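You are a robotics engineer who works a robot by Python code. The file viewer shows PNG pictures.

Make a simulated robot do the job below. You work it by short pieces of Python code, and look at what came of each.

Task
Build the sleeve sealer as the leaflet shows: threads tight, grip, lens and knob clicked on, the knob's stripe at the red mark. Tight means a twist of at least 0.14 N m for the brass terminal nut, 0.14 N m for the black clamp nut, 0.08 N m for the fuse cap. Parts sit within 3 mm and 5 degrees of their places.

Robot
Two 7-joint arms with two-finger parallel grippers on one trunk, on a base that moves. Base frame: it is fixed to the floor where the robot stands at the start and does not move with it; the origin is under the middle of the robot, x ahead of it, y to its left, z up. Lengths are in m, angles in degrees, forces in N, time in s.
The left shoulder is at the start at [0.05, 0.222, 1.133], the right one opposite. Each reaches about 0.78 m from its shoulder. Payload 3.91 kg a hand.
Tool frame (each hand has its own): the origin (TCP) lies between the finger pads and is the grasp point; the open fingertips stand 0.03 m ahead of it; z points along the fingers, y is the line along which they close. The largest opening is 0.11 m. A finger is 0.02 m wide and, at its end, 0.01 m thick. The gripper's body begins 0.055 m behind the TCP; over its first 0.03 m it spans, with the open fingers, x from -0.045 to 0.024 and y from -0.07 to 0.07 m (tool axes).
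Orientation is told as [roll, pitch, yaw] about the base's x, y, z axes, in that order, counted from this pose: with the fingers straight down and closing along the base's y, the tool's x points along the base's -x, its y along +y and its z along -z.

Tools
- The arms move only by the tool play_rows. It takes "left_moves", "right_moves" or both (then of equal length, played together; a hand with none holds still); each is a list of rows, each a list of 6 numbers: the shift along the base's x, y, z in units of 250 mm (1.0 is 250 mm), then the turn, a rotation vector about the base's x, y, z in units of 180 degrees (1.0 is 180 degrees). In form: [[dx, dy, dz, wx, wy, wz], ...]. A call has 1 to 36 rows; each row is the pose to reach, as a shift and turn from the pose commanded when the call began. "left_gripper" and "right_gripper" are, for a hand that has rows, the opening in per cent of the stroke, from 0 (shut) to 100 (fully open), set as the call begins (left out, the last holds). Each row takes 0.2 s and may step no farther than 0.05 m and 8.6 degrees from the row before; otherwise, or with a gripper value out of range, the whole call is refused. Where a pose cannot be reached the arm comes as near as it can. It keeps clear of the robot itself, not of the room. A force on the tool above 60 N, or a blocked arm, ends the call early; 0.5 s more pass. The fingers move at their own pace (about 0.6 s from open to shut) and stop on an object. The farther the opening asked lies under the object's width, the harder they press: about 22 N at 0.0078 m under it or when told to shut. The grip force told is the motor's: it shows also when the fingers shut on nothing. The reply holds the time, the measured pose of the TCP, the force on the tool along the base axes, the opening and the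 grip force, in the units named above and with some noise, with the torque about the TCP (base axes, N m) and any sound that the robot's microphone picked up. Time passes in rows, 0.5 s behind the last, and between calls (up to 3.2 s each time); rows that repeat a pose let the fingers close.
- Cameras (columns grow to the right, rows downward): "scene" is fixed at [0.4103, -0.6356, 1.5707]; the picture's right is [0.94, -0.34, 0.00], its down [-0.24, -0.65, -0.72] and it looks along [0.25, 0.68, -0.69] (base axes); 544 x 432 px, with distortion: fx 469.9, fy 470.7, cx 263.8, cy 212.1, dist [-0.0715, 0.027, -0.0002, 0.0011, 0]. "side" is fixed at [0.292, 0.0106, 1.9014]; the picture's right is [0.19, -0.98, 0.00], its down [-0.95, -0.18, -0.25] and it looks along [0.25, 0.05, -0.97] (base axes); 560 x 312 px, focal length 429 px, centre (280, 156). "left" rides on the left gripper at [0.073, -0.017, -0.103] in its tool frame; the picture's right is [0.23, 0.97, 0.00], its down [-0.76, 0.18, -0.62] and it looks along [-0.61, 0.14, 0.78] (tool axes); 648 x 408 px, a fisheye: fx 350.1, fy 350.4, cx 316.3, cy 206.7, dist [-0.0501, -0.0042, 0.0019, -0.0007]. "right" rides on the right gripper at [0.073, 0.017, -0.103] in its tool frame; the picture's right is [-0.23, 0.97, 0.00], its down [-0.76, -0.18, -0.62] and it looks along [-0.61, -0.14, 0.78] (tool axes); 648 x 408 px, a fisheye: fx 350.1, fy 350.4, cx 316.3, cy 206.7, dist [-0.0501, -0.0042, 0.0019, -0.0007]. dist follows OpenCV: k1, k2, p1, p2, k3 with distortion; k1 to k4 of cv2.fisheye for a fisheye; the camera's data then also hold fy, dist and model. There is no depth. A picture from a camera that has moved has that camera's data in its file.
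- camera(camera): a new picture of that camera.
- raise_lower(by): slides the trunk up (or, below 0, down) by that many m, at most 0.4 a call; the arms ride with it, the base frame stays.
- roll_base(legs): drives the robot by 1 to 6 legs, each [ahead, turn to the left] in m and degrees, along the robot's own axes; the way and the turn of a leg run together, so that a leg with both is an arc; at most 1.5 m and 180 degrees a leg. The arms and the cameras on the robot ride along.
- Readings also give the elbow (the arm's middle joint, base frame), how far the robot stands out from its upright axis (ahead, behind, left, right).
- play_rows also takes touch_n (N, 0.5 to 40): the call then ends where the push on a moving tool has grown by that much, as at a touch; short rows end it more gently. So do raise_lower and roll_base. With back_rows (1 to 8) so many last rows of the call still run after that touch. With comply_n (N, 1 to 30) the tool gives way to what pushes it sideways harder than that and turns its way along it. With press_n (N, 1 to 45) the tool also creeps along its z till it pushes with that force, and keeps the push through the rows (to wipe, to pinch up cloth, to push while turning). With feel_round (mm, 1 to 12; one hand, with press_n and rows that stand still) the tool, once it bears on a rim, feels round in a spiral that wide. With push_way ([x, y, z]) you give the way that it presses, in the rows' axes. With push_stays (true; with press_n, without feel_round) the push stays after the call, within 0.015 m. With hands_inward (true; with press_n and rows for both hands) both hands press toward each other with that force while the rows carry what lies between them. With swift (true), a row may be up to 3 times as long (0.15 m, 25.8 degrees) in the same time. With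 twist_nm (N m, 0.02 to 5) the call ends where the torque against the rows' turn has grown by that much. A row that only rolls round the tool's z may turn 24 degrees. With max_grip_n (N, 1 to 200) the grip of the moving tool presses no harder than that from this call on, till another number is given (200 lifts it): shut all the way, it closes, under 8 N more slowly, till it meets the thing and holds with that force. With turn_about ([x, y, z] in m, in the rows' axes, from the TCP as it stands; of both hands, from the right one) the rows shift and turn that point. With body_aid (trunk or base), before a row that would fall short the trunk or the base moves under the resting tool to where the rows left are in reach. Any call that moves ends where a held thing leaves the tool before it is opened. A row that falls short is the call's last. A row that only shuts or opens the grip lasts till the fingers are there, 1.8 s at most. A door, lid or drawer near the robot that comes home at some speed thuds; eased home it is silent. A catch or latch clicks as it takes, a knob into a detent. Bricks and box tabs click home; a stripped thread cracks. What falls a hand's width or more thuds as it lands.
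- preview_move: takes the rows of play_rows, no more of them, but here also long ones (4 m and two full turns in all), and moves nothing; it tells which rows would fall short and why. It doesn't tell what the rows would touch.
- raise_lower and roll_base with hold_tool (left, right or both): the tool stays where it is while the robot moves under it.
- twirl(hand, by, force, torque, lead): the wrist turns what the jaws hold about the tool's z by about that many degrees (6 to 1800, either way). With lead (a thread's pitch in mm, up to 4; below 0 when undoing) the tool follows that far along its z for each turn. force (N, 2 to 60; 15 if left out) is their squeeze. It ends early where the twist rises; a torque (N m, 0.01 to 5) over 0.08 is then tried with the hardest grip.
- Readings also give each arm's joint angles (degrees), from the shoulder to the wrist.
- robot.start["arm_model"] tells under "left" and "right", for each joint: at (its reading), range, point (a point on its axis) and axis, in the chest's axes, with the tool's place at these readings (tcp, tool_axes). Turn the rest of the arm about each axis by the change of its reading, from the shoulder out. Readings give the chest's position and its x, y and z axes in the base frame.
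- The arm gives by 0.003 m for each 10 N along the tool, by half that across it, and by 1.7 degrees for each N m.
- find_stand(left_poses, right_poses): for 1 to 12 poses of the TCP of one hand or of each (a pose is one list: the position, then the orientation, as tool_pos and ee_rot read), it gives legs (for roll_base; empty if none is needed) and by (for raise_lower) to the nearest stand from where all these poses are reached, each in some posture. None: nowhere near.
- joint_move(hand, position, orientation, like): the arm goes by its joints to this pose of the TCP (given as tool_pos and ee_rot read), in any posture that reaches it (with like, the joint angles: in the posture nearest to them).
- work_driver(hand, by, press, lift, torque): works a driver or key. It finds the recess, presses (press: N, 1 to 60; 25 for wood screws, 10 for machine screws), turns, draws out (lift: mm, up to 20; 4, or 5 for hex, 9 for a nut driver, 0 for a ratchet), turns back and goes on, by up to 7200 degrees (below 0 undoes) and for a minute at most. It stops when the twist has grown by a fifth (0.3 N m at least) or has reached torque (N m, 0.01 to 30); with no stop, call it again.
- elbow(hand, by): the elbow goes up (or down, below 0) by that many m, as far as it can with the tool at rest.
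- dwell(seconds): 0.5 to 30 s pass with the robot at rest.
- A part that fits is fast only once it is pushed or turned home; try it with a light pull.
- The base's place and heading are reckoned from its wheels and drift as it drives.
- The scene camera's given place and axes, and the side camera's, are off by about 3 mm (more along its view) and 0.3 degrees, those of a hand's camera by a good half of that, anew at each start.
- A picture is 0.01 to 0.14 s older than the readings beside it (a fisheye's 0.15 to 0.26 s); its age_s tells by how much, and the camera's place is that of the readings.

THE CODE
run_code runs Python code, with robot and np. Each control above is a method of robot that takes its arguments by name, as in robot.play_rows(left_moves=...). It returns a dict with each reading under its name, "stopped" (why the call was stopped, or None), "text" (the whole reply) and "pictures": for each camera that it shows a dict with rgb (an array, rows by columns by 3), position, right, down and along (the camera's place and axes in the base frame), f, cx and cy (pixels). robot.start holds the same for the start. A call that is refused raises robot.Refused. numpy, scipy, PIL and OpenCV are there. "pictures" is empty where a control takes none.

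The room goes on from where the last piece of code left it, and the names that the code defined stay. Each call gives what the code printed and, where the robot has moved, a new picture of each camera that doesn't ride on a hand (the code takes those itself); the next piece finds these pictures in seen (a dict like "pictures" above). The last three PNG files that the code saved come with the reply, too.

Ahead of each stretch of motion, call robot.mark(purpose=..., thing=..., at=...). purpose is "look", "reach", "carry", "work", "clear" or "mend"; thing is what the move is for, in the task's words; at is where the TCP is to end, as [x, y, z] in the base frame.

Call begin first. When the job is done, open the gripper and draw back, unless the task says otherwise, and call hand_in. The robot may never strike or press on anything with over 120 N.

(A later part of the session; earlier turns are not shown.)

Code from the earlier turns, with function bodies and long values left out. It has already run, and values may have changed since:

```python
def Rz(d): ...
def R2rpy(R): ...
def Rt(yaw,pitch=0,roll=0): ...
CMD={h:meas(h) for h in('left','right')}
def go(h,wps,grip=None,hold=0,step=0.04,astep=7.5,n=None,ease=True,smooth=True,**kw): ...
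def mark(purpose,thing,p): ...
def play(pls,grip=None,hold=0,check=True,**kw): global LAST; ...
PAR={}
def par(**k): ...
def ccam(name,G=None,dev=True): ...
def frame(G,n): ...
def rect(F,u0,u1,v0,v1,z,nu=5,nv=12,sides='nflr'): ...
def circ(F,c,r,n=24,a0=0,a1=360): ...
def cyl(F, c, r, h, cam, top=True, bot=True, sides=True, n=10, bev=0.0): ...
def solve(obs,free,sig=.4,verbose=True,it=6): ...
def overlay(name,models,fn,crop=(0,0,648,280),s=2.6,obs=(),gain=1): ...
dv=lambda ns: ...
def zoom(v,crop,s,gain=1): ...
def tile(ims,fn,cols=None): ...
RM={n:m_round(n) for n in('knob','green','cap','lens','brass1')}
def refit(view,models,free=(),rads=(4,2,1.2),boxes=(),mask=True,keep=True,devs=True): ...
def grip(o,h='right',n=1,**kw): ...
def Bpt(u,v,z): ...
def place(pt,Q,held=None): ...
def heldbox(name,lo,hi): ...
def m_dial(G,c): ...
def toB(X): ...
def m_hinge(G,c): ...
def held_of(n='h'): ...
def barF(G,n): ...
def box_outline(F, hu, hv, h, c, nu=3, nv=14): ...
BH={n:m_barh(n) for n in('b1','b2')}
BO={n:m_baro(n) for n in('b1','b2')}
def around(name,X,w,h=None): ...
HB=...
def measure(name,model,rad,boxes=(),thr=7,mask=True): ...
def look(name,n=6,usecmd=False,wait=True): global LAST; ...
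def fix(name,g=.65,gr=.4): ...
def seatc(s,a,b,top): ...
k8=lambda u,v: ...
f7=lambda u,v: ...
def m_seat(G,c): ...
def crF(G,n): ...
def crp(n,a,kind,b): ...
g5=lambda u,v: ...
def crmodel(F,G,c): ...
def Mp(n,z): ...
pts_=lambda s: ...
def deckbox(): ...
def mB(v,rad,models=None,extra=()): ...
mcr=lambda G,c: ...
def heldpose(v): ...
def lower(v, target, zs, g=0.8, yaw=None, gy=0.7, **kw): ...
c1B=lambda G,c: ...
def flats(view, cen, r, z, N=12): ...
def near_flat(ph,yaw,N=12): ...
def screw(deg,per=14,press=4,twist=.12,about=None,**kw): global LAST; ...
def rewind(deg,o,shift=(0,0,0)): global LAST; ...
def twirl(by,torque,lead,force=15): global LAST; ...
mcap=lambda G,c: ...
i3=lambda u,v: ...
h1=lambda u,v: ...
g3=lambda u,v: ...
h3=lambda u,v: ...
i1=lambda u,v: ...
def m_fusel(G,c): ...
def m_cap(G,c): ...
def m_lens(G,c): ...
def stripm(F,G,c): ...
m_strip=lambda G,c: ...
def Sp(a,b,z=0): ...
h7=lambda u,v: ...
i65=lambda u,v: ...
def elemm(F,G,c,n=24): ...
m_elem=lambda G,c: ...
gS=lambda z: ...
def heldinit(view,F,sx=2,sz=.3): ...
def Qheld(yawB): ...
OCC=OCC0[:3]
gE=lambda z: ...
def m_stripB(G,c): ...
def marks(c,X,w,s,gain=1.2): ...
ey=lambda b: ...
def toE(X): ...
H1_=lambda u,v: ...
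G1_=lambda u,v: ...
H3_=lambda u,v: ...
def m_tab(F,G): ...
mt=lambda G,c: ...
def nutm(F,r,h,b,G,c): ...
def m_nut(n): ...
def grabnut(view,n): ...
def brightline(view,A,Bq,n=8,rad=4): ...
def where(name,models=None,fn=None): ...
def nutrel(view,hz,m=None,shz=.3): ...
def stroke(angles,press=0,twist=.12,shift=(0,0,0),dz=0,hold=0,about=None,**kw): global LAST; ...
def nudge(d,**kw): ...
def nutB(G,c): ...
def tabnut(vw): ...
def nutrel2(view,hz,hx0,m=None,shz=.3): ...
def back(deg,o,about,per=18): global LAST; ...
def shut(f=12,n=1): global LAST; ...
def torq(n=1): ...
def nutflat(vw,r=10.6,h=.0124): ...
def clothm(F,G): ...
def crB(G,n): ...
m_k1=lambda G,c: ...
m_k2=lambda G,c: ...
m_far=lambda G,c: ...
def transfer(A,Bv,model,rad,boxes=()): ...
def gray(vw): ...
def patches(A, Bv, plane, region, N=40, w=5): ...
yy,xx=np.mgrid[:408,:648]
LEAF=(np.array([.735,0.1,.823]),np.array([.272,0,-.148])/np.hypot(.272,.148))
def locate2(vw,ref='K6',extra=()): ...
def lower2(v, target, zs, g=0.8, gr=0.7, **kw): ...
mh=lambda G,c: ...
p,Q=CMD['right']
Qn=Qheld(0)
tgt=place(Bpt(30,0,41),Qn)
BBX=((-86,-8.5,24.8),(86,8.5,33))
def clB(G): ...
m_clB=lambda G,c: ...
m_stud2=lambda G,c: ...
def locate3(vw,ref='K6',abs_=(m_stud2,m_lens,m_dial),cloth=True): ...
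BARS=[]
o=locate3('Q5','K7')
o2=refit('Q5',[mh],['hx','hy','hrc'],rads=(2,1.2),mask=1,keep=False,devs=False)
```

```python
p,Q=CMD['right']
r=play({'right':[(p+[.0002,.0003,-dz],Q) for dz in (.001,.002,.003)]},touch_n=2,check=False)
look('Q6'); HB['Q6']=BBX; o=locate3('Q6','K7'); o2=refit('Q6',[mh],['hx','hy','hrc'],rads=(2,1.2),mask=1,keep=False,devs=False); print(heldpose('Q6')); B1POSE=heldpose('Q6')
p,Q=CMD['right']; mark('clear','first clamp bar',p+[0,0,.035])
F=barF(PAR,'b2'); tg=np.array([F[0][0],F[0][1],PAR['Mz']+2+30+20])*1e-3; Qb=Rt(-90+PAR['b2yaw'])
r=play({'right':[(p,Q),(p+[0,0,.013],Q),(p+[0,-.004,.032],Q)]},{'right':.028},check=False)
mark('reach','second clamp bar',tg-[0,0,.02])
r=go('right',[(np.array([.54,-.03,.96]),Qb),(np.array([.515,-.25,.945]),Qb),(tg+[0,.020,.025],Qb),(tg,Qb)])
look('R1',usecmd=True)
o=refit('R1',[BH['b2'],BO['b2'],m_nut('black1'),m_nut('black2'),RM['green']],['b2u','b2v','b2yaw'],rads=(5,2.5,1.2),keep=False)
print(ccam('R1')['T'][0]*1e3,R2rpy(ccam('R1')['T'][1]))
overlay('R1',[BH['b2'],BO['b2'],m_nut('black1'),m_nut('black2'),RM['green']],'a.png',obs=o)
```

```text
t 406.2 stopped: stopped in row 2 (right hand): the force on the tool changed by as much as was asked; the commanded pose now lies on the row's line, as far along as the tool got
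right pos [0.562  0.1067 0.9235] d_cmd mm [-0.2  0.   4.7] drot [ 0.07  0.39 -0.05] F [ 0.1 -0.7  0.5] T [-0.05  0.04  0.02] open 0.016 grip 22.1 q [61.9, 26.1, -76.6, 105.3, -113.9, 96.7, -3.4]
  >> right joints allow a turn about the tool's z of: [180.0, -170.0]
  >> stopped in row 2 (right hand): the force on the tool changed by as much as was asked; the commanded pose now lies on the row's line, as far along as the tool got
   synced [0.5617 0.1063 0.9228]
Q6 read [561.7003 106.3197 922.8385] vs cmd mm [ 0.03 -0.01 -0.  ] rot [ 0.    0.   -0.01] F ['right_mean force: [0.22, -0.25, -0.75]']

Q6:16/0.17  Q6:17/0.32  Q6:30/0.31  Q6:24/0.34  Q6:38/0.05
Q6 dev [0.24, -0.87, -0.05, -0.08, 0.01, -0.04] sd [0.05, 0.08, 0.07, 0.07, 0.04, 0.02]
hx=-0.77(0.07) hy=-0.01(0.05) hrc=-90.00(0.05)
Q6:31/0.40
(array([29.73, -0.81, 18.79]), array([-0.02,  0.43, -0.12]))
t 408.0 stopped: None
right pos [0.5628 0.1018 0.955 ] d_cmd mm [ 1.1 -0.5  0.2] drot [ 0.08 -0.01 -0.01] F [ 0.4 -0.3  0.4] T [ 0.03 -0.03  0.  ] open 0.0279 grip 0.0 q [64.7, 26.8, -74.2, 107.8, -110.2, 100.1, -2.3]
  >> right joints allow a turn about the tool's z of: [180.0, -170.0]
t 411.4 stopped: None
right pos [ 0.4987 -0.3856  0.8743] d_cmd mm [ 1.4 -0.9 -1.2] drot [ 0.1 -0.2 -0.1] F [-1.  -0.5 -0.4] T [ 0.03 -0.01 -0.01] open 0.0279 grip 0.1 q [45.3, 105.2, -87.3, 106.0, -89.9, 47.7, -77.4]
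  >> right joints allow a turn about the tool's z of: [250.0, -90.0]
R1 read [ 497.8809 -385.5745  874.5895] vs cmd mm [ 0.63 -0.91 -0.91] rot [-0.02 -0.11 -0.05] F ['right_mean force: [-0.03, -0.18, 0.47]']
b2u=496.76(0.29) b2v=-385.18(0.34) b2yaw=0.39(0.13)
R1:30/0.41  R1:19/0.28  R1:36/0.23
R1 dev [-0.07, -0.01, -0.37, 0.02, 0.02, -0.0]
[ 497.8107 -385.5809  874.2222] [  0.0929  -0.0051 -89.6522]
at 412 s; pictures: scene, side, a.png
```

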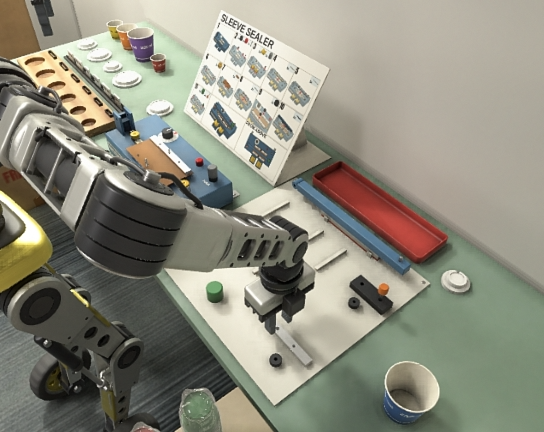

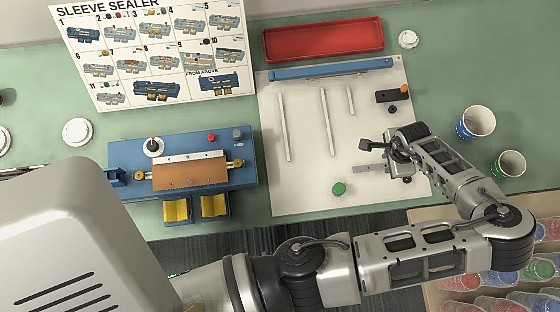

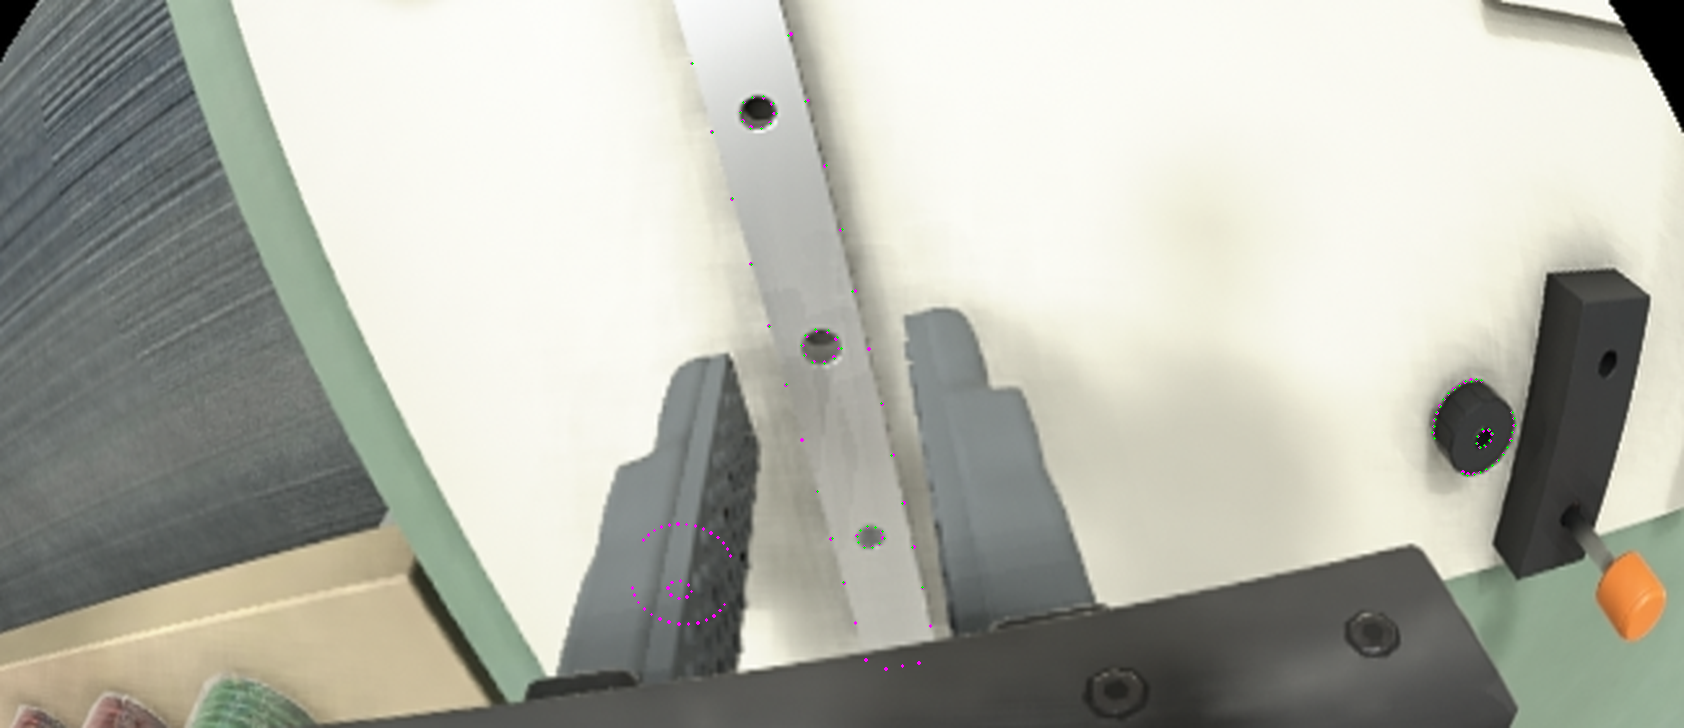

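```python
fix('R1',.65,.4); p,Q=CMD['right']; c=ccam('R1'); e=np.array([PAR['b2u'],PAR['b2v']])*1e-3-c['T'][0][:2]; d=np.r_[e*.8,0]; print(d)
r=play({'right':[(p+d-[0,0,dz],Q) for dz in (.008,.015,.018,.019)]},touch_n=3)
r=grip(0,max_grip_n=200)
assert abs(r['right_opening']-.016)<.001
look('R2',usecmd=True)
heldinit('R2',barF(PAR,'b2'),sx=1.5,sz=.5); par(hra=(.1,.12),hrb=(.1,.12),hrc=(-89.98,.08),hy=(.0,.1))
o2=refit('R2',[mh],['hx','hy','hz_','hra','hrb','hrc'],rads=(3.5,2,1.2),mask=1,keep=False,devs=False)
im1=overlay('R2',[mh],None,(150,0,470,280),2.5,obs=o2)
fix('R2',.4,.3); HELD=held_of(); p,Q=CMD['right']; Qn=Qheld(0); tgt=place(Bpt(-30,0,41.5),Qn)
mark('carry','second clamp bar',tgt[0])
r=go('right',[(p+[0,0,.03],Q),(np.array([.503,-.33,.935]),Q),(np.array([.508,-.10,.965]),Qn),(tgt[0]+[0,-.03,.014],Qn),tgt])
BARS=[(frame(PAR,'B'),(21.5,-86,11),(38.5,86,19.2))]
look('R3'); HB['R3']=BBX; o=locate3('R3'); o2=refit('R3',[mh],['hx','hy','hrc'],rads=(2,1.2),mask=1,keep=False,devs=False); print(heldpose('R3'))
overlay('R3',[m_k1,m_k2,m_far,m_clB,m_stud2,m_lens,mh],'a.png',(0,0,648,300),2.6,obs=o+o2); im1.save('b.png')
```

```text
fix R1 [ 497.8107 -385.5809  874.2222] vs cmd mm [ 0.56 -0.92 -1.28] rot [-0.   -0.09 -0.06]
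[-0.0008  0.0003  0.    ]
t 413.2 stopped: None
right pos [ 0.4972 -0.3829  0.856 ] d_cmd mm [0.4 2.  0.3] drot [ 0.   -0.26 -0.18] F [-0.  -0.4 -0.3] T [0.   0.   0.02] open 0.0279 grip 0.0 q [43.9, 103.0, -88.9, 104.4, -91.3, 44.8, -76.2]
  >> right joints allow a turn about the tool's z of: [240.0, -90.0]
t 413.8 stopped: None
right pos [ 0.4972 -0.3828  0.8559] d_cmd mm [0.4 2.2 0.2] drot [ 0.   -0.26 -0.08] F [-0.8 -0.7 -0.6] T [ 0.08 -0.01 -0.02] open 0.0155 grip 21.9 q [43.9, 103.0, -88.9, 104.4, -91.3, 44.8, -76.2]
  >> left_mean force: [-0.12, 0.2, -0.1]
  >> right_mean force: [-0.05, -0.11, -0.31]
  >> right joints allow a turn about the tool's z of: [240.0, -90.0]
R2 read [ 496.6964 -384.3048  855.808 ] vs cmd mm [-0.08  0.64  0.14] rot [-0.03 -0.15 -0.01] F ['right_mean force: [-0.15, -0.42, -0.14]']
expected [-0.86 -0.02 24.58] [  0.18   0.03 -90.01]
hx=-0.73(0.11) hy=0.01(0.05) hz_=24.36(0.24) hra=0.11(0.12) hrb=0.09(0.11) hrc=-89.99(0.05)
R2:31/0.33
fix R2 [ 496.6964 -384.3048  855.808 ] vs cmd mm [-0.08  0.64  0.14] rot [-0.03 -0.15 -0.01]
t 418.1 stopped: None
right pos [0.5025 0.106  0.947 ] d_cmd mm [0.5 0.2 2. ] drot [ 0.09 -0.19 -0.09] F [-0.5 -0.7  0.2] T [0.03 0.02 0.02] open 0.0155 grip 21.8 q [63.0, 26.0, -78.4, 117.9, -112.1, 100.2, 9.1]
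  >> right joints allow a turn about the tool's z of: [170.0, -180.0]
R3 read [502.7907 105.9947 947.0282] vs cmd mm [0.8  0.21 2.01] rot [ 0.04 -0.15 -0.02] F ['right_mean force: [0.0, 0.11, -0.33]']

R3:21/0.13  R3:18/0.13  R3:10/0.17  R3:29/0.13  R3:10/0.42  R3:60/0.02
R3 dev [0.84, -0.41, -0.79, 0.0, 0.15, -0.08] sd [0.07, 0.11, 0.14, 0.07, 0.04, 0.02]
hx=-0.16(0.07) hy=0.02(0.04) hrc=-89.97(0.06)
R3:32/0.46
(array([-28.35,   0.37,  42.72]), array([ 0.04, -0.01, -0.12]))
at 419 s; pictures: scene, side, a.png, b.png
```

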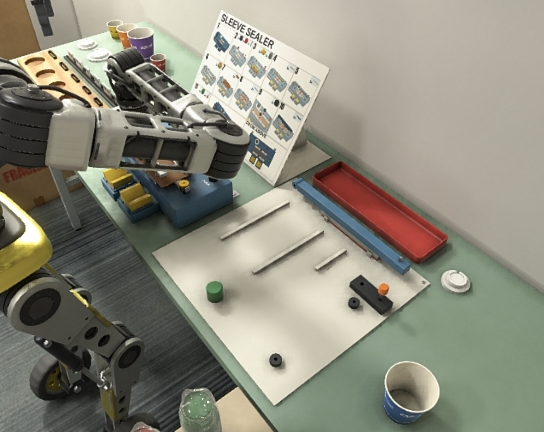

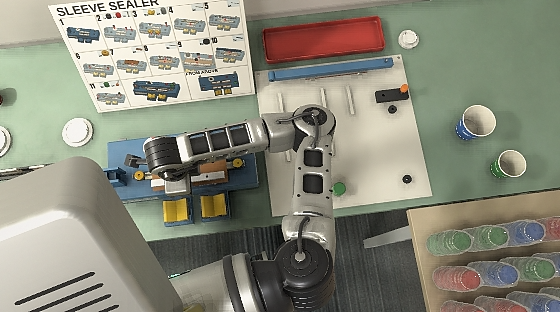

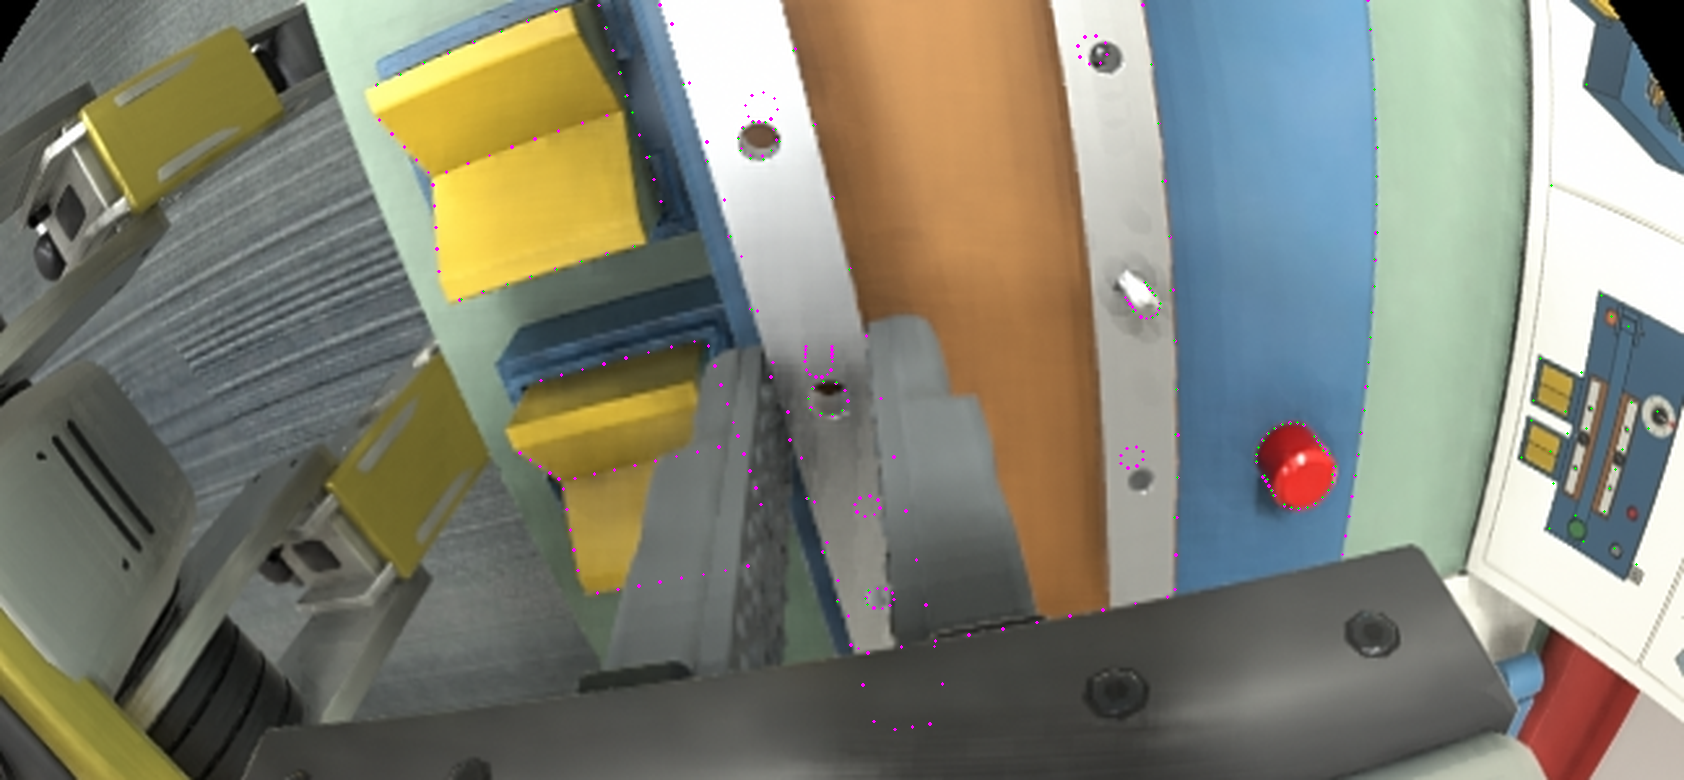

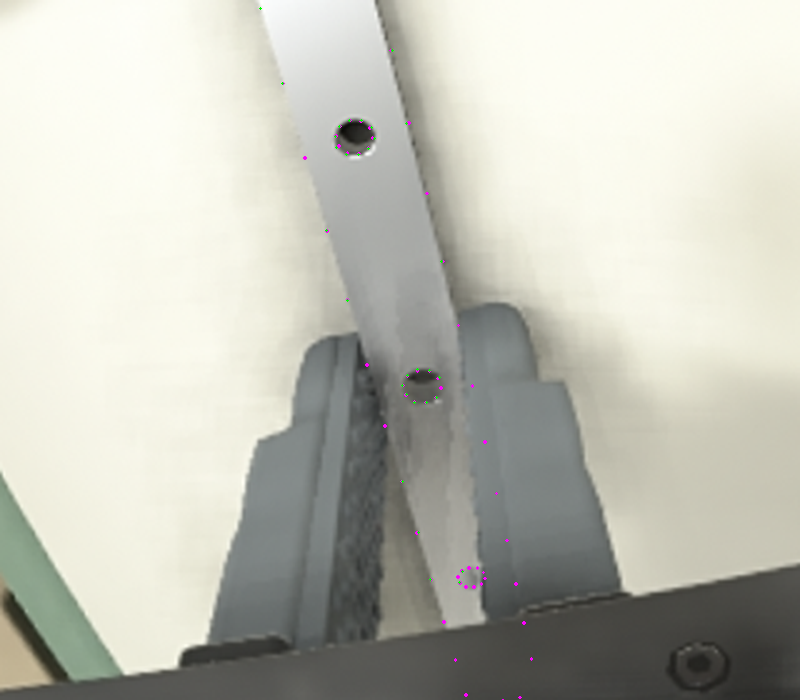

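```python
PAR['hx']=-.4
fix('R3',.8,.6)
r=lower2('R3',(-30,0),[41,39.6],g=.8,gr=.7,touch_n=1.5)
look('R4'); HB['R4']=BBX; o=locate3('R4'); o2=refit('R4',[mh],['hx','hy','hrc'],rads=(2,1.2),mask=1,keep=False,devs=False); print(heldpose('R4'))
ims=[]
for vw in ['Q3','Q5','R2','R3','R4']:
    ims+=[zoom(ccam(vw),(280,42,304,66),11,1),zoom(ccam(vw),(307,142,331,166),11,1)]
tile(ims[0::2]+ims[1::2],'a.png',cols=5)
```

```text
fix R3 [503.6318 105.5876 946.2406] vs cmd mm [ 1.65 -0.2   1.22] rot [ 0.04 -0.01 -0.1 ]
shift [-1.32 -0.11] rot [-0.03  0.    0.08]
t 419.4 stopped: None
right pos [0.5021 0.1058 0.943 ] d_cmd mm [0.2 0.3 0.1] drot [ 0.09 -0.19 -0.12] F [-0.1  0.6 -1.2] T [0.   0.   0.01] open 0.0155 grip 21.8 q [62.7, 26.0, -78.8, 118.0, -112.6, 99.9, 9.2]
  >> right joints allow a turn about the tool's z of: [170.0, -180.0]
held (by readings) in B [-30.     0.06  39.36]
R4 read [502.2555 105.107  942.4754] vs cmd mm [ 0.27 -0.42 -0.4 ] rot [ 0.06 -0.11 -0.13] F ['right_mean force: [-0.17, -0.15, -0.39]']

R4:20/0.32  R4:18/0.17  R4:11/0.29  R4:30/0.15  R4:56/0.03
R4 dev [-0.25, 0.28, 0.72, -0.03, 0.13, 0.01] sd [0.08, 0.11, 0.14, 0.07, 0.04, 0.02]
hx=-0.14(0.07) hy=0.02(0.04) hrc=-89.96(0.06)
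R4:32/0.41
(array([-29.99,   0.19,  39.67]), array([ 0.02,  0.03, -0.13]))
at 420 s; pictures: scene, side, a.png
```

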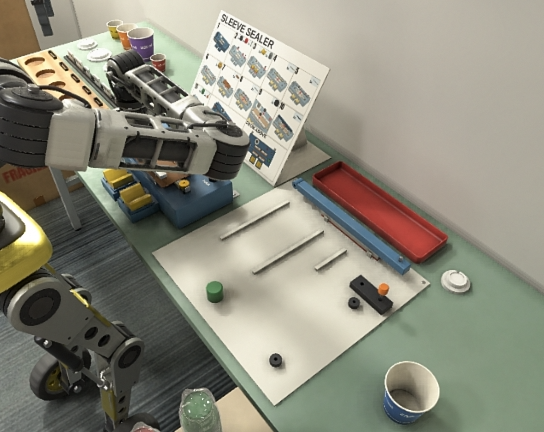

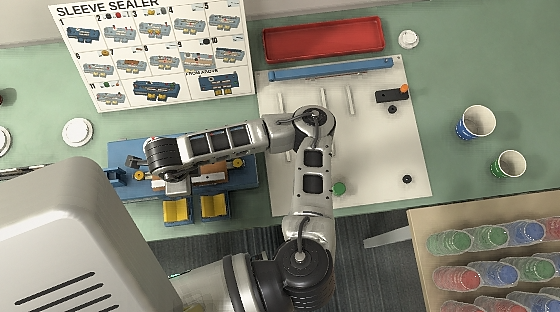

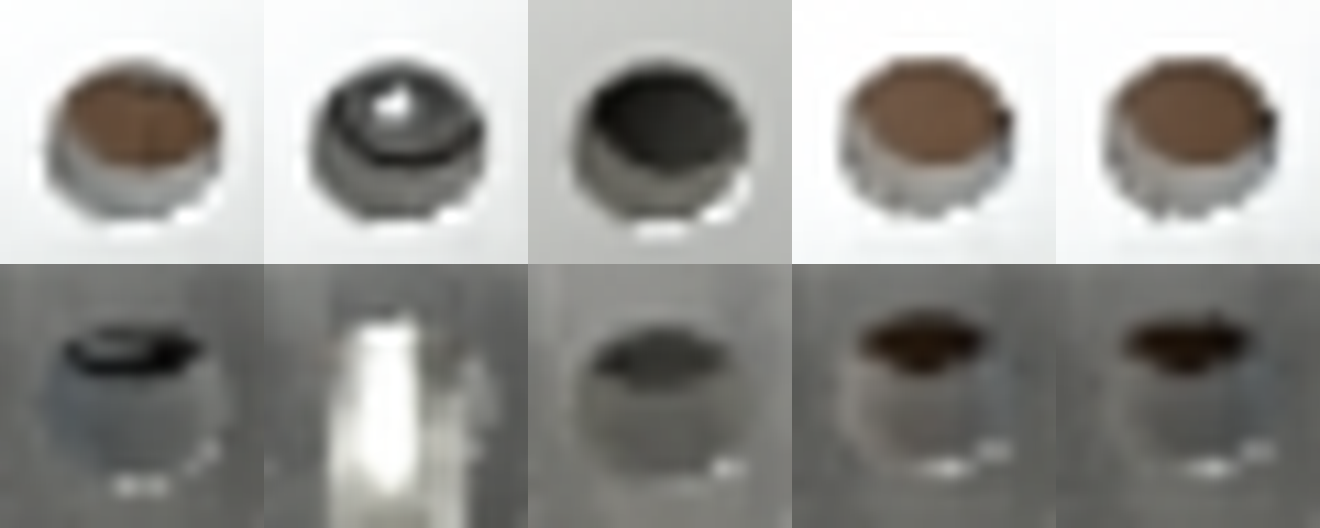

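```python
par(hz_=(25.2,.5),hx=(-.6,1)); o2=refit('R4',[mh],['hx','hy','hz_','hrc'],rads=(2,1.2),mask=1,keep=False,devs=False); print(heldpose('R4'))
fix('R4',.8,.5)
r=lower2('R4',(-30,0.1),[37.8,36.6,35,32,28.5,26,24.5,23,21.5,20,18.8,17.6,16.4],g=.6,gr=.4,touch_n=2.5)
look('R5'); HB['R5']=BBX; o=locate3('R5','K7'); o2=refit('R5',[mh],['hx','hy','hz_','hrc'],rads=(2,1.2),mask=1,keep=False,devs=False); print(heldpose('R5'))
overlay('R5',[m_clB,m_stud2,mh],'a.png',(150,0,520,280),3.6)
```

```text
hx=-0.63(0.12) hy=-0.06(0.05) hz_=25.31(0.25) hrc=-90.01(0.06)
R4:33/0.33
(array([-30.07,  -0.29,  38.72]), array([ 0.02,  0.03, -0.08]))
fix R4 [502.0052 105.3894 943.195 ] vs cmd mm [ 0.02 -0.13  0.32] rot [ 0.02  0.02 -0.12]
shift [0.04 0.23] rot [-0.01 -0.01  0.03]
t 423.1 stopped: stopped in row 13 (right hand): the force on the tool changed by as much as was asked; the commanded pose now lies on the row's line, as far along as the tool got
right pos [0.5008 0.1064 0.9225] d_cmd mm [-1.2  0.7  1.7] drot [-0.01 -0.09 -0.09] F [-0.1  0.6  0.9] T [-0.06 -0.03 -0.01] open 0.0155 grip 22.1 q [61.0, 26.1, -80.7, 116.8, -115.3, 97.9, 8.5]
  >> right joints allow a turn about the tool's z of: [170.0, -190.0]
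  >> stopped in row 13 (right hand): the force on the tool changed by as much as was asked; the commanded pose now lies on the row's line, as far along as the tool got
   synced [0.5006 0.1059 0.9233]
held (by readings) in B [-31.4    0.24  18.84]
R5 read [500.6752 105.9175 923.3145] vs cmd mm [ 0.03 -0.01 -0.  ] rot [ 0.    0.   -0.06] F ['right_mean force: [-0.21, 0.32, 0.26]']

R5:17/0.23  R5:18/0.15  R5:29/0.44  R5:19/0.20  R5:42/0.08
R5 dev [0.29, -0.41, 0.72, -0.02, 0.08, 0.03] sd [0.05, 0.08, 0.14, 0.06, 0.05, 0.02]
hx=-0.77(0.13) hy=-0.09(0.06) hz_=25.01(0.31) hrc=-89.98(0.06)
R5:29/0.43
(array([-31.15,  -0.34,  19.86]), array([-0.04,  0.05, -0.1 ]))
at 424 s; pictures: scene, side, a.png
```

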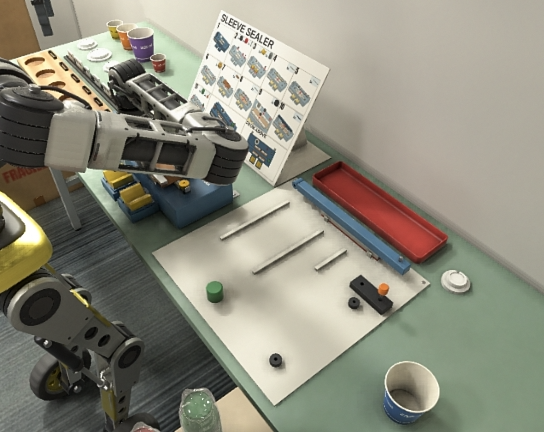

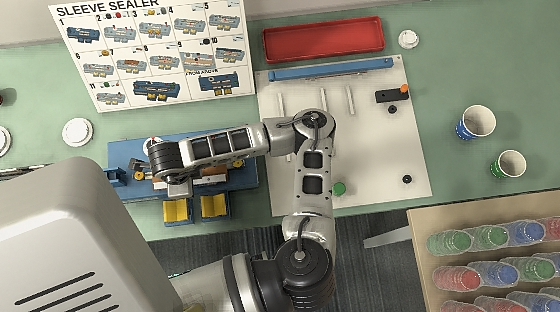

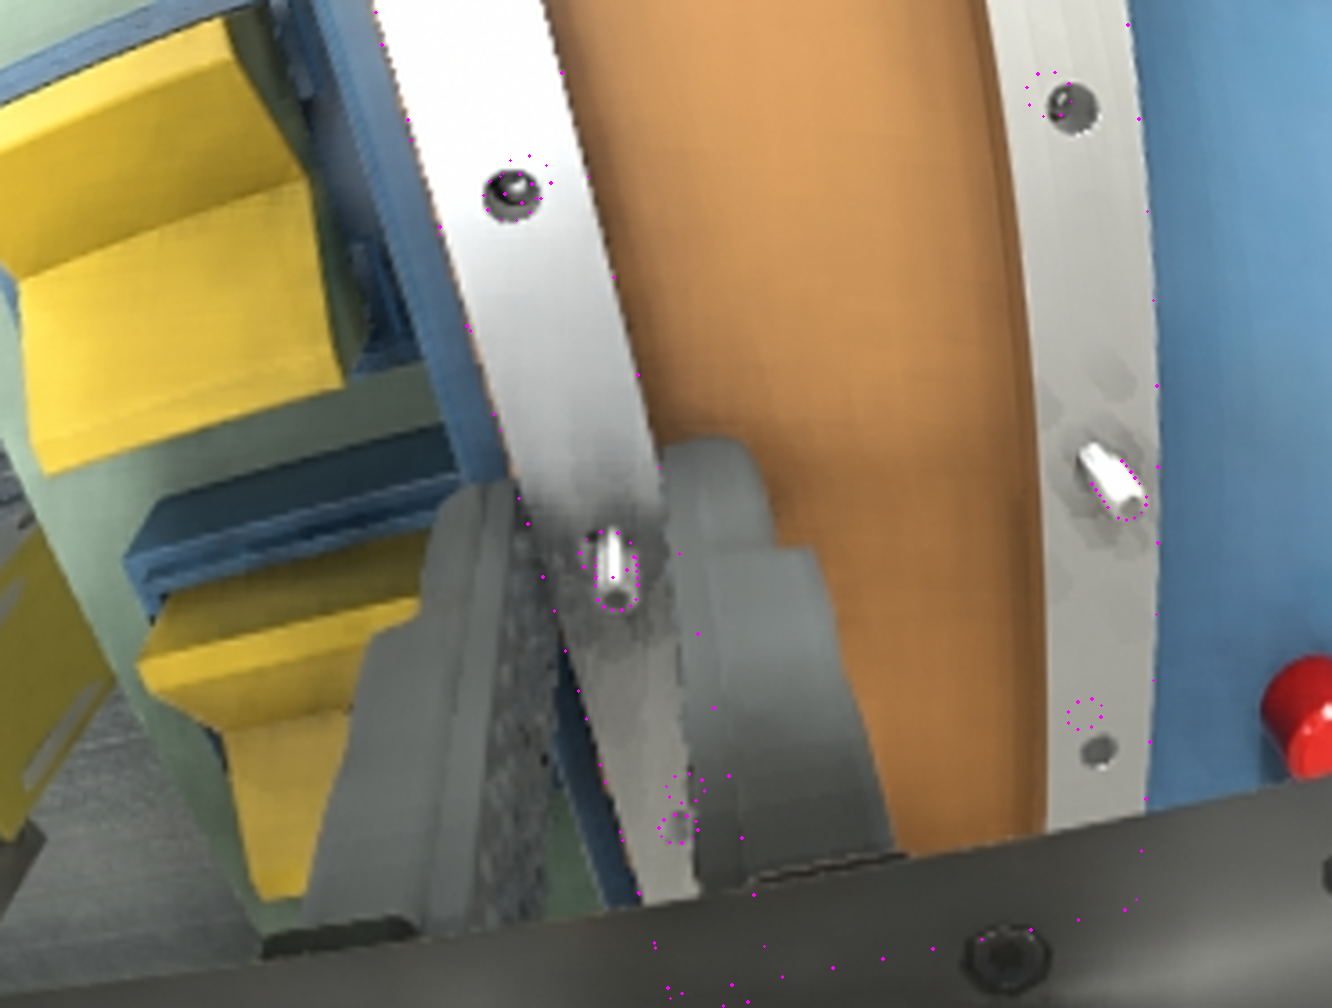

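```python
p,Q=CMD['right']; mark('clear','second clamp bar',p+[0,0,.035])
r=play({'right':[(p,Q),(p+[0,0,.013],Q),(p+[0,-.004,.032],Q)]},{'right':.030},check=False)
tg=Mp('black1',5+30+20); Qn=Rt(-80)
mark('reach','first black clamp nut',tg-[0,0,.02])
r=go('right',[(np.array([.505,-.06,.96]),Rt(-88)),(np.array([.49,-.28,.945]),Rt(-83)),(tg+[.003,.020,.025],Qn),(tg,Qn)])
look('T1',usecmd=True)
o=refit('T1',[m_nut('black1'),m_nut('black2'),RM['green']],['black1u','black1v'],rads=(5,2.5,1.2),keep=False)
c=ccam('T1'); cen=Mp('black1',PAR['kh']); ph=flats('T1',cen,10.4,cen[2]*1e3); print(near_flat(ph,-80), c['T'][0]*1e3, cen*1e3)
overlay('T1',[m_nut('black1'),m_nut('black2'),RM['green']],'a.png',obs=o); zoom(c,around('T1',cen,32),10,1.8).save('b.png')
```

```text
t 424.6 stopped: None
right pos [0.5015 0.1015 0.9555] d_cmd mm [ 0.9 -0.4  0.2] drot [ 0.11 -0.15 -0.13] F [-0.1 -0.7  0.4] T [ 0.01 -0.    0.01] open 0.0307 grip 0.1 q [65.5, 27.0, -79.1, 119.6, -109.8, 99.9, 10.5]
  >> right joints allow a turn about the tool's z of: [170.0, -180.0]
t 428.3 stopped: None
right pos [ 0.4575 -0.4331  0.879 ] d_cmd mm [ 2.2 -1.2  0.5] drot [ 0.13 -0.18  0.1 ] F [-0.7 -0.5 -0.1] T [ 0.02  0.   -0.01] open 0.0307 grip 0.2 q [53.7, 112.0, -98.4, 103.0, -84.4, 45.9, -100.6]
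  >> right joints allow a turn about the tool's z of: [270.0, -70.0]
T1 read [ 456.8161 -432.5763  879.005 ] vs cmd mm [ 1.54 -0.67  0.51] rot [ 0.09 -0.11  0.17] F ['right_mean force: [0.07, -0.12, -0.02]']
black1u=455.61(0.43) black1v=-431.86(0.38)
T1:36/0.30  T1:36/0.18
T1 dev [0.93, 0.04, -1.11, 0.01, -0.06, 0.0]
r 10.56 amp 0.143 flat normal at 7.2
-82.76316124873027 [ 457.7417 -432.5342  877.893 ] [ 455.6128 -431.8633  835.5265]
at 429 s; pictures: scene, side, a.png, b.png
```

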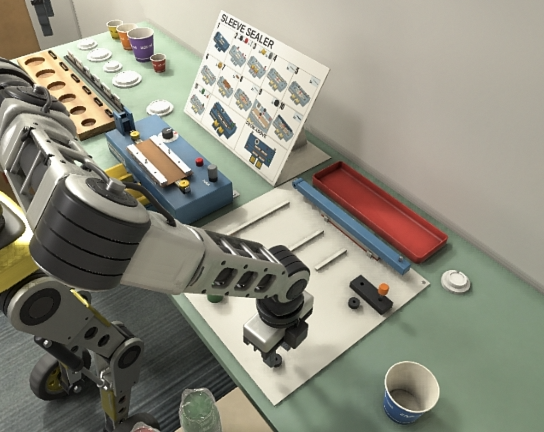

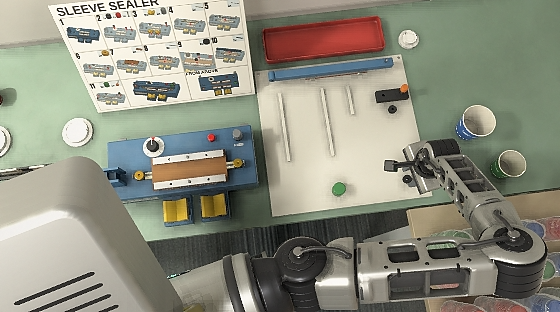

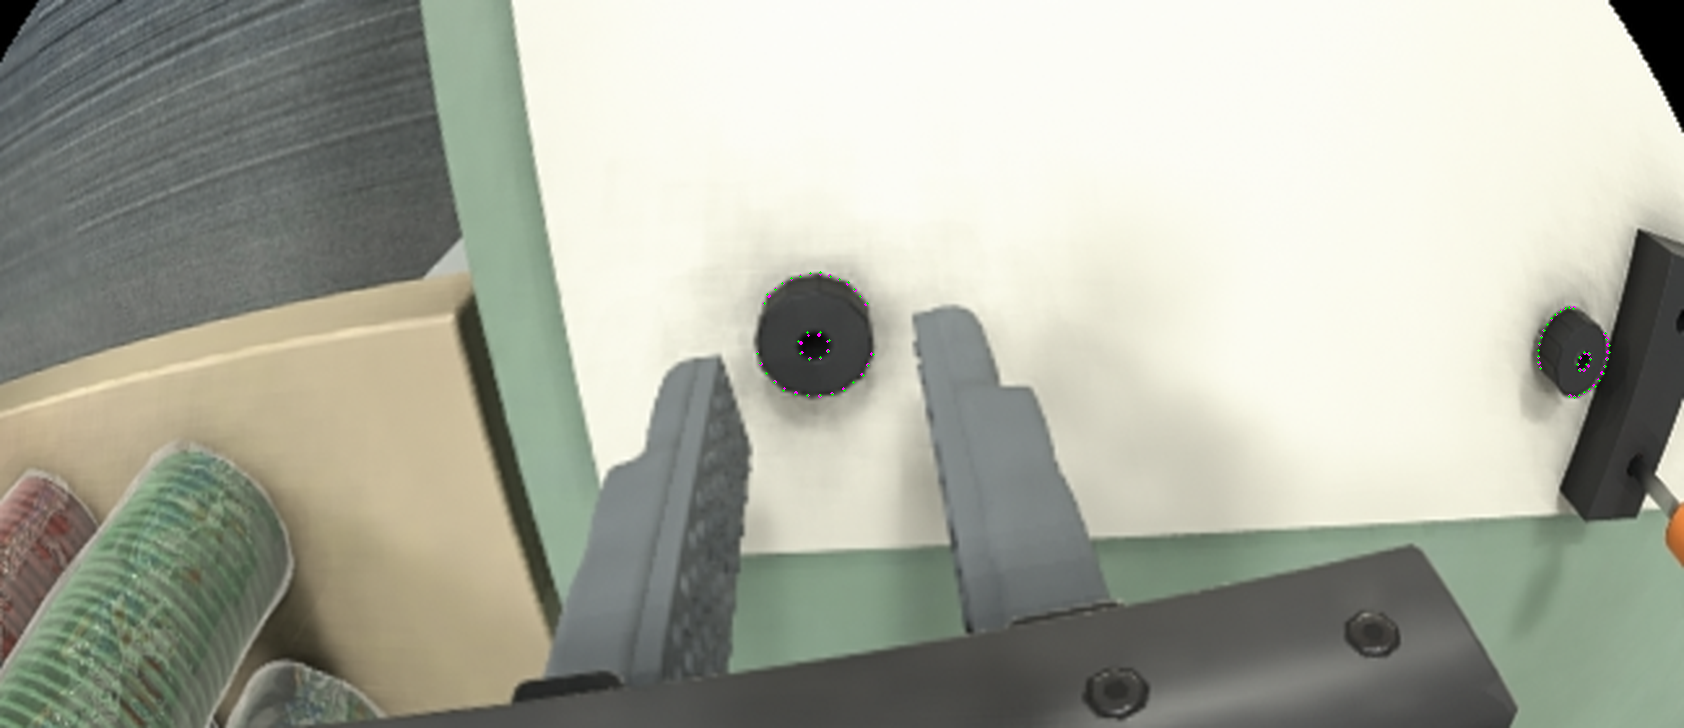

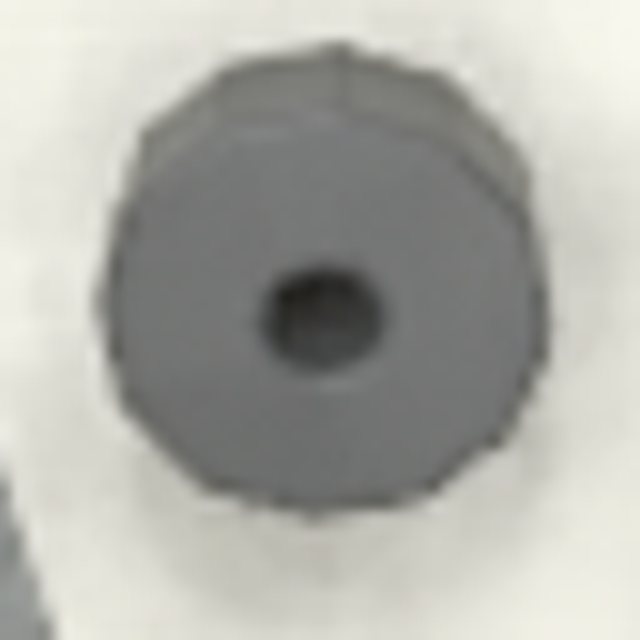

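```python
fix('T1',.65,.4); p,Q=CMD['right']; c=ccam('T1'); e=np.array([PAR['black1u'],PAR['black1v']])*1e-3-c['T'][0][:2]; Qn=Rt(-82.7); d=np.r_[e*.85,0]-Qn@np.array([.0003,0,0]); print(d)
r=play({'right':[(p+d-[0,0,dz],Qn) for dz in (.008,.015,.0185,.0197)]},touch_n=3)
r=grip(0,max_grip_n=200)
assert abs(r['right_opening']-.0207)<.0012
look('T2',usecmd=True)
o=refit('T2',[m_nut('black2')],[],rads=(4,2,1.2),keep=False)
mh,o2=grabnut('T2','black1'); im1=overlay('T2',[mh],None,(220,60,420,220),4,obs=o2,gain=1.5); im1.save('b.png')
fix('T2',.4,0); HELD=held_of()
p,Q=CMD['right']; Qn=Rt(72); tgt=place(Bpt(-30,0,35),Qn)
mark('carry','first black clamp nut',tgt[0])
r=go('right',[(p+[0.002,0.002,.03],Q),(np.array([.49,-.30,.94]),Rt(-50)),(np.array([.515,-.07,.968]),Rt(15)),(tgt[0]+[.003,-.035,.014],Rt(60)),tgt])
def barB(G,n):
    F=frame(G,'B'); return (F[0]+F[1]@np.array([G[n+'u'],G[n+'v'],G[n+'z']]),F[1]@Rz(G[n+'yaw']))
par(x1u=(29.8,.4),x1v=(-.7,.4),x1z=(18.9,.4),x1yaw=(-.1,.3),x2u=(-30.9,.4),x2v=(-.4,.4),x2z=(19,.5),x2yaw=(-.1,.3))
m_x1=lambda G,c:[circ(barB(G,'x1'),(0,b*45,0),G['bhr'],10) for b in(-1,1)]+box_outline(barB(G,'x1'),G['bw'],G['bL'],7.2,c)
m_x2=lambda G,c:[circ(barB(G,'x2'),(0,b*45,0),G['bhr'],10) for b in(-1,1)]+box_outline(barB(G,'x2'),G['bw'],G['bL'],7.2,c)
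m_nutL=lambda G,c:nutm((Bpt(0,118.1,10.2)*1e3,np.eye(3)),G['nr'],G['nh'],G['nb'],G,c)
m_nutR=lambda G,c:nutm((Bpt(0,-118.1,10.2)*1e3,np.eye(3)),G['nr'],G['nh'],G['nb'],G,c)
KBOX=(np.array([-11,-11,PAR['hz_']-12.2]),np.array([11,11,PAR['hz_']]))
look('T3'); HB['T3']=KBOX
overlay('T3',[m_k1,m_k2,m_far,m_x1,m_x2,m_stud2,m_lens,m_cap,m_fusel,m_dial,m_nutL,m_nutR,mh],'a.png',(0,0,648,300),2.6)
```

```text
fix T1 [ 457.7417 -432.5342  877.893 ] vs cmd mm [ 2.47 -0.62 -0.61] rot [ 0.1  -0.17  0.17]
[-0.0018  0.0003  0.    ]
t 430.2 stopped: None
right pos [ 0.4546 -0.4335  0.8601] d_cmd mm [-0.5 -1.5  1.7] drot [ 0.12 -0.19 -0.  ] F [-0.3 -0.   0.2] T [-0.02 -0.    0.04] open 0.0307 grip 0.0 q [52.7, 109.6, -101.0, 101.3, -84.8, 42.3, -97.3]
  >> right joints allow a turn about the tool's z of: [270.0, -70.0]
t 430.7 stopped: None
right pos [ 0.4546 -0.4336  0.86  ] d_cmd mm [-0.5 -1.6  1.6] drot [ 0.12 -0.19 -0.  ] F [-0.2 -0.2 -0.2] T [-0.02 -0.    0.02] open 0.0206 grip 21.8 q [52.7, 109.6, -101.0, 101.3, -84.8, 42.3, -97.3]
  >> left_mean force: [-0.11, -0.07, 0.61]
  >> right_mean force: [-0.24, 0.0, -0.26]
  >> right joints allow a turn about the tool's z of: [270.0, -70.0]
T2 read [ 454.6395 -433.0935  859.5303] vs cmd mm [-0.47 -1.05  1.13] rot [ 0.07 -0.1   0.06] F ['right_mean force: [0.03, -0.07, 0.01]']

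T2:36/0.19
T2 dev [0.19, 0.15, -0.51, 0.01, 0.08, 0.01]
expected [ 0.93  0.89 35.52]
hx=0.67(0.13) hy=0.15(0.09) hz_=35.22(0.23)
T2:25/0.39
fix T2 [ 454.833  -432.9483  859.0155] vs cmd mm [-0.27 -0.91  0.61] rot [ 0.08 -0.02  0.07]
t 436.4 stopped: None
right pos [0.502  0.1083 0.9495] d_cmd mm [-0.4  2.7  0.1] drot [ 0.04 -0.54  0.1 ] F [-0.5  0.3 -0.3] T [-0.01  0.01  0.03] open 0.0206 grip 22.4 q [67.3, 26.2, -82.6, 118.2, -109.8, 96.8, -150.7]
  >> right joints allow a turn about the tool's z of: [330.0, -20.0]
T3 read [502.4496 107.8097 948.9888] vs cmd mm [ 0.05  2.2  -0.4 ] rot [ 0.16 -0.43  0.06] F ['right_mean force: [-0.21, -0.18, 0.11]']
at 437 s; pictures: scene, side, b.png, a.png
```

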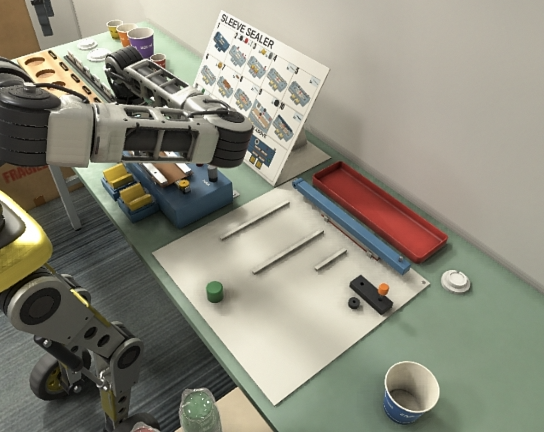

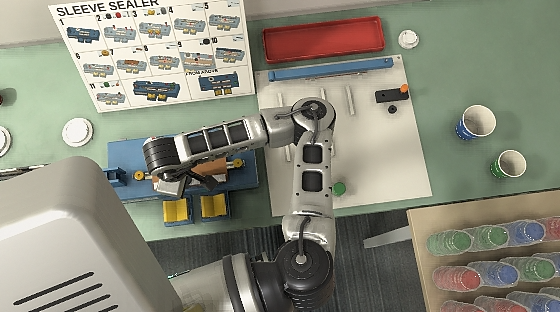

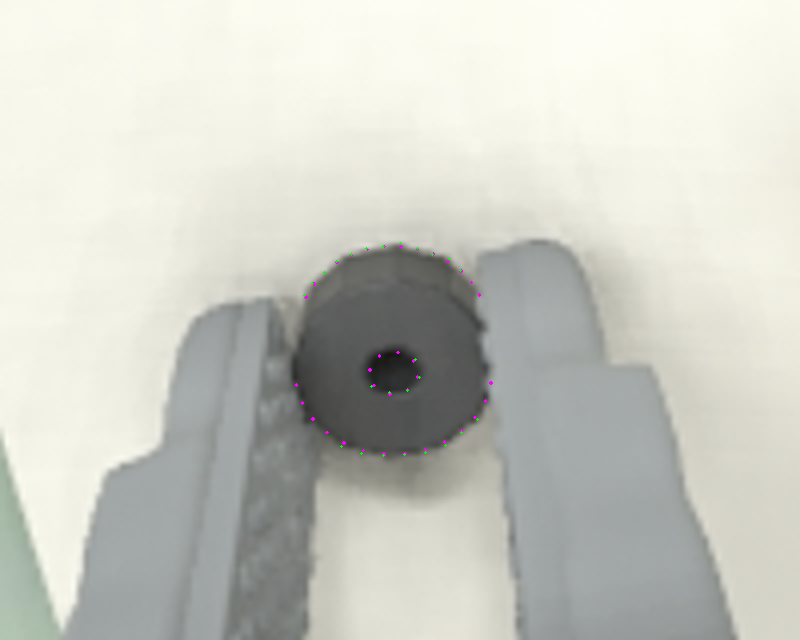

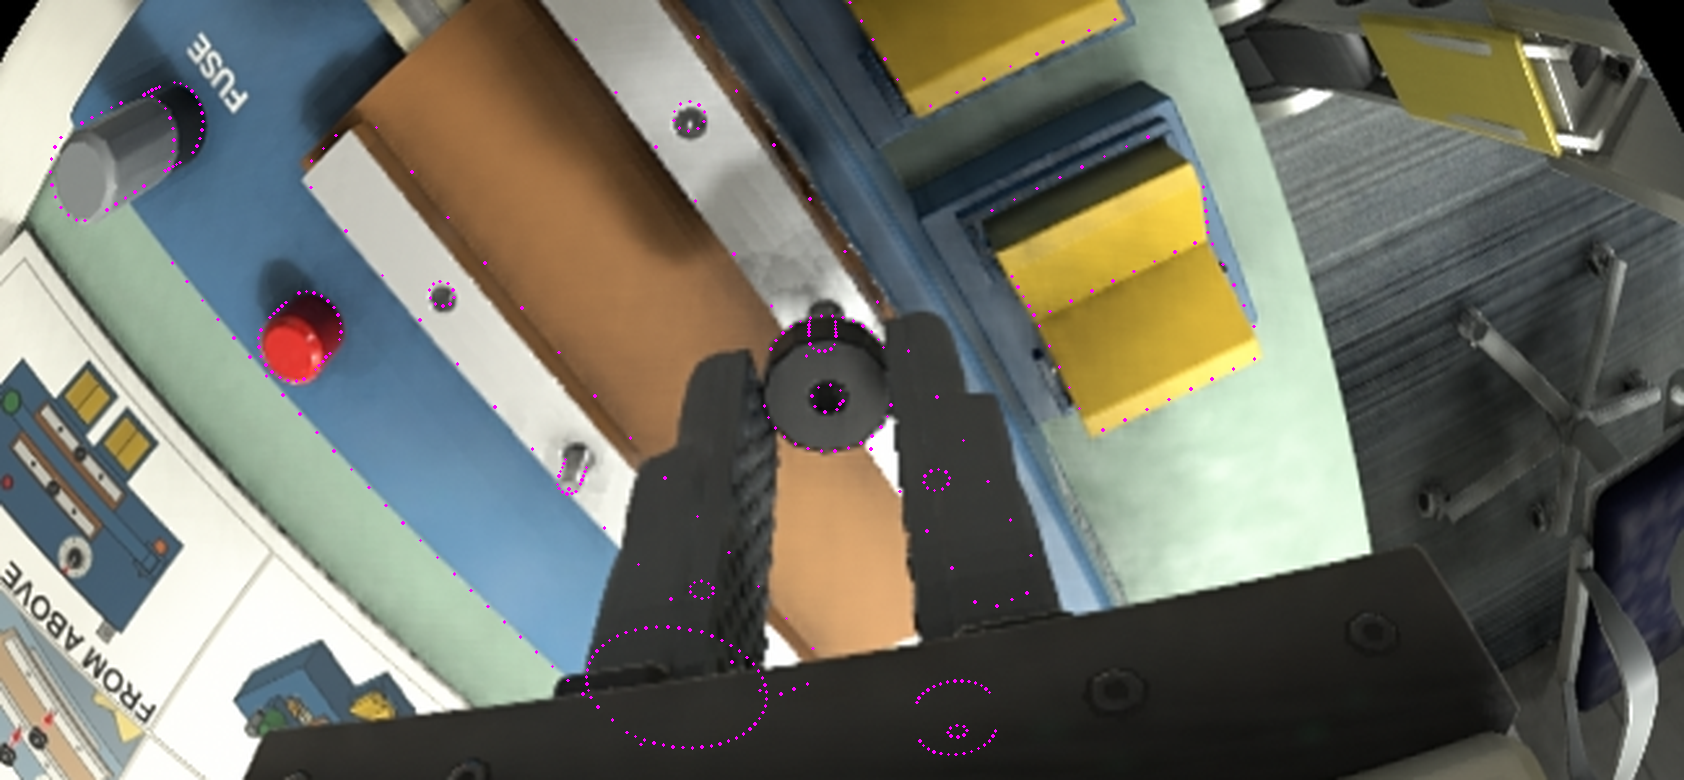

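```python
m_xh=lambda G,c:[circ(barB(G,n),(0,b*45,0),G['bhr'],10) for b in(-1,1) for n in('x1','x2')]
ABS=[m_k1,m_k2,m_far,m_stud2,m_lens,m_cap,m_fusel,m_dial,m_nutL,m_nutR,m_hinge,m_xh]
def locate4(vw,models=None,free=(),rads=(5,2.5,1.2),more=()):
    hb=[heldbox(vw,*HB[vw])] if vw in HB else []; occ=hb+[(clB(PAR),(-41,-90,-1.5),(41,90,0)),(frame(PAR,'B'),(-48,-158,-50),(97,198,-.5))]+list(OCC)+list(more)
    for rad in rads:
        o=[measure(vw,m,rad,occ,thr=6,mask=2) for m in models or ABS]; o=[x for x in o if x['ok'].sum()>2]
        sd=solve(o,dv([vw])+list(free),verbose=rad==rads[-1])
    print(vw,'dev',[round(PAR[k],2) for k in dv([vw])],'sd',[round(float(sd[k]),2) for k in dv([vw])],'tcp B',toB(ccam(vw)['T'][0]).round(2)); return o
def insp4(vw,box,free=('hx','hy'),fn='a.png',crop=(220,60,420,220),s=5,new=True):
    if new: look(vw)
    HB[vw]=box; o=locate4(vw); o2=refit(vw,[mh],list(free),rads=(2,1.2),mask=1,keep=False,devs=False); p,Q=ccam(vw)['T']; print('held in B',toB(p+Q@held_of()).round(2))
    if fn: overlay(vw,[m_stud2,m_xh,mh],fn,crop,s,obs=o+o2,gain=1.3)
print(OCC)
insp4('T3',KBOX,new=False)
```

```text
[((array([531.7897, 105.0247, 878.6105]), array([[ 1.    , -0.0072,  0.    ],
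       [ 0.0072,  1.    ,  0.    ],
       [ 0.    ,  0.    ,  1.    ]])), (-113, 17, -35), (-63, 73, -10)), ((array([531.8462, 104.9914, 878.7159]), array([[ 1.    , -0.0074,  0.    ],
       [ 0.0074,  1.    ,  0.    ],
       [ 0.    ,  0.    ,  1.    ]])), (58, 71, 0), (86, 99, 18)), ((array([531.8462, 104.9914, 878.7159]), array([[ 1.    , -0.0074,  0.    ],
       [ 0.0074,  1.    ,  0.    ],
       [ 0.    ,  0.    ,  1.    ]])), (-113, -73, -35), (-63, -17, -10))]

T3:16/0.09  T3:9/0.32  T3:20/0.07  T3:16/0.31  T3:30/0.21  T3:30/0.20  T3:22/0.19  T3:19/0.54
T3 dev [-1.02, -1.22, 0.98, 0.07, -0.21, 0.13] sd [0.1, 0.1, 0.13, 0.05, 0.05, 0.03] tcp B [-30.61   1.57  70.8 ]
hx=0.61(0.06) hy=-0.08(0.08)
T3:25/0.42
held in B [-30.34   1.12  35.58]
at 437 s; pictures: a.png
```

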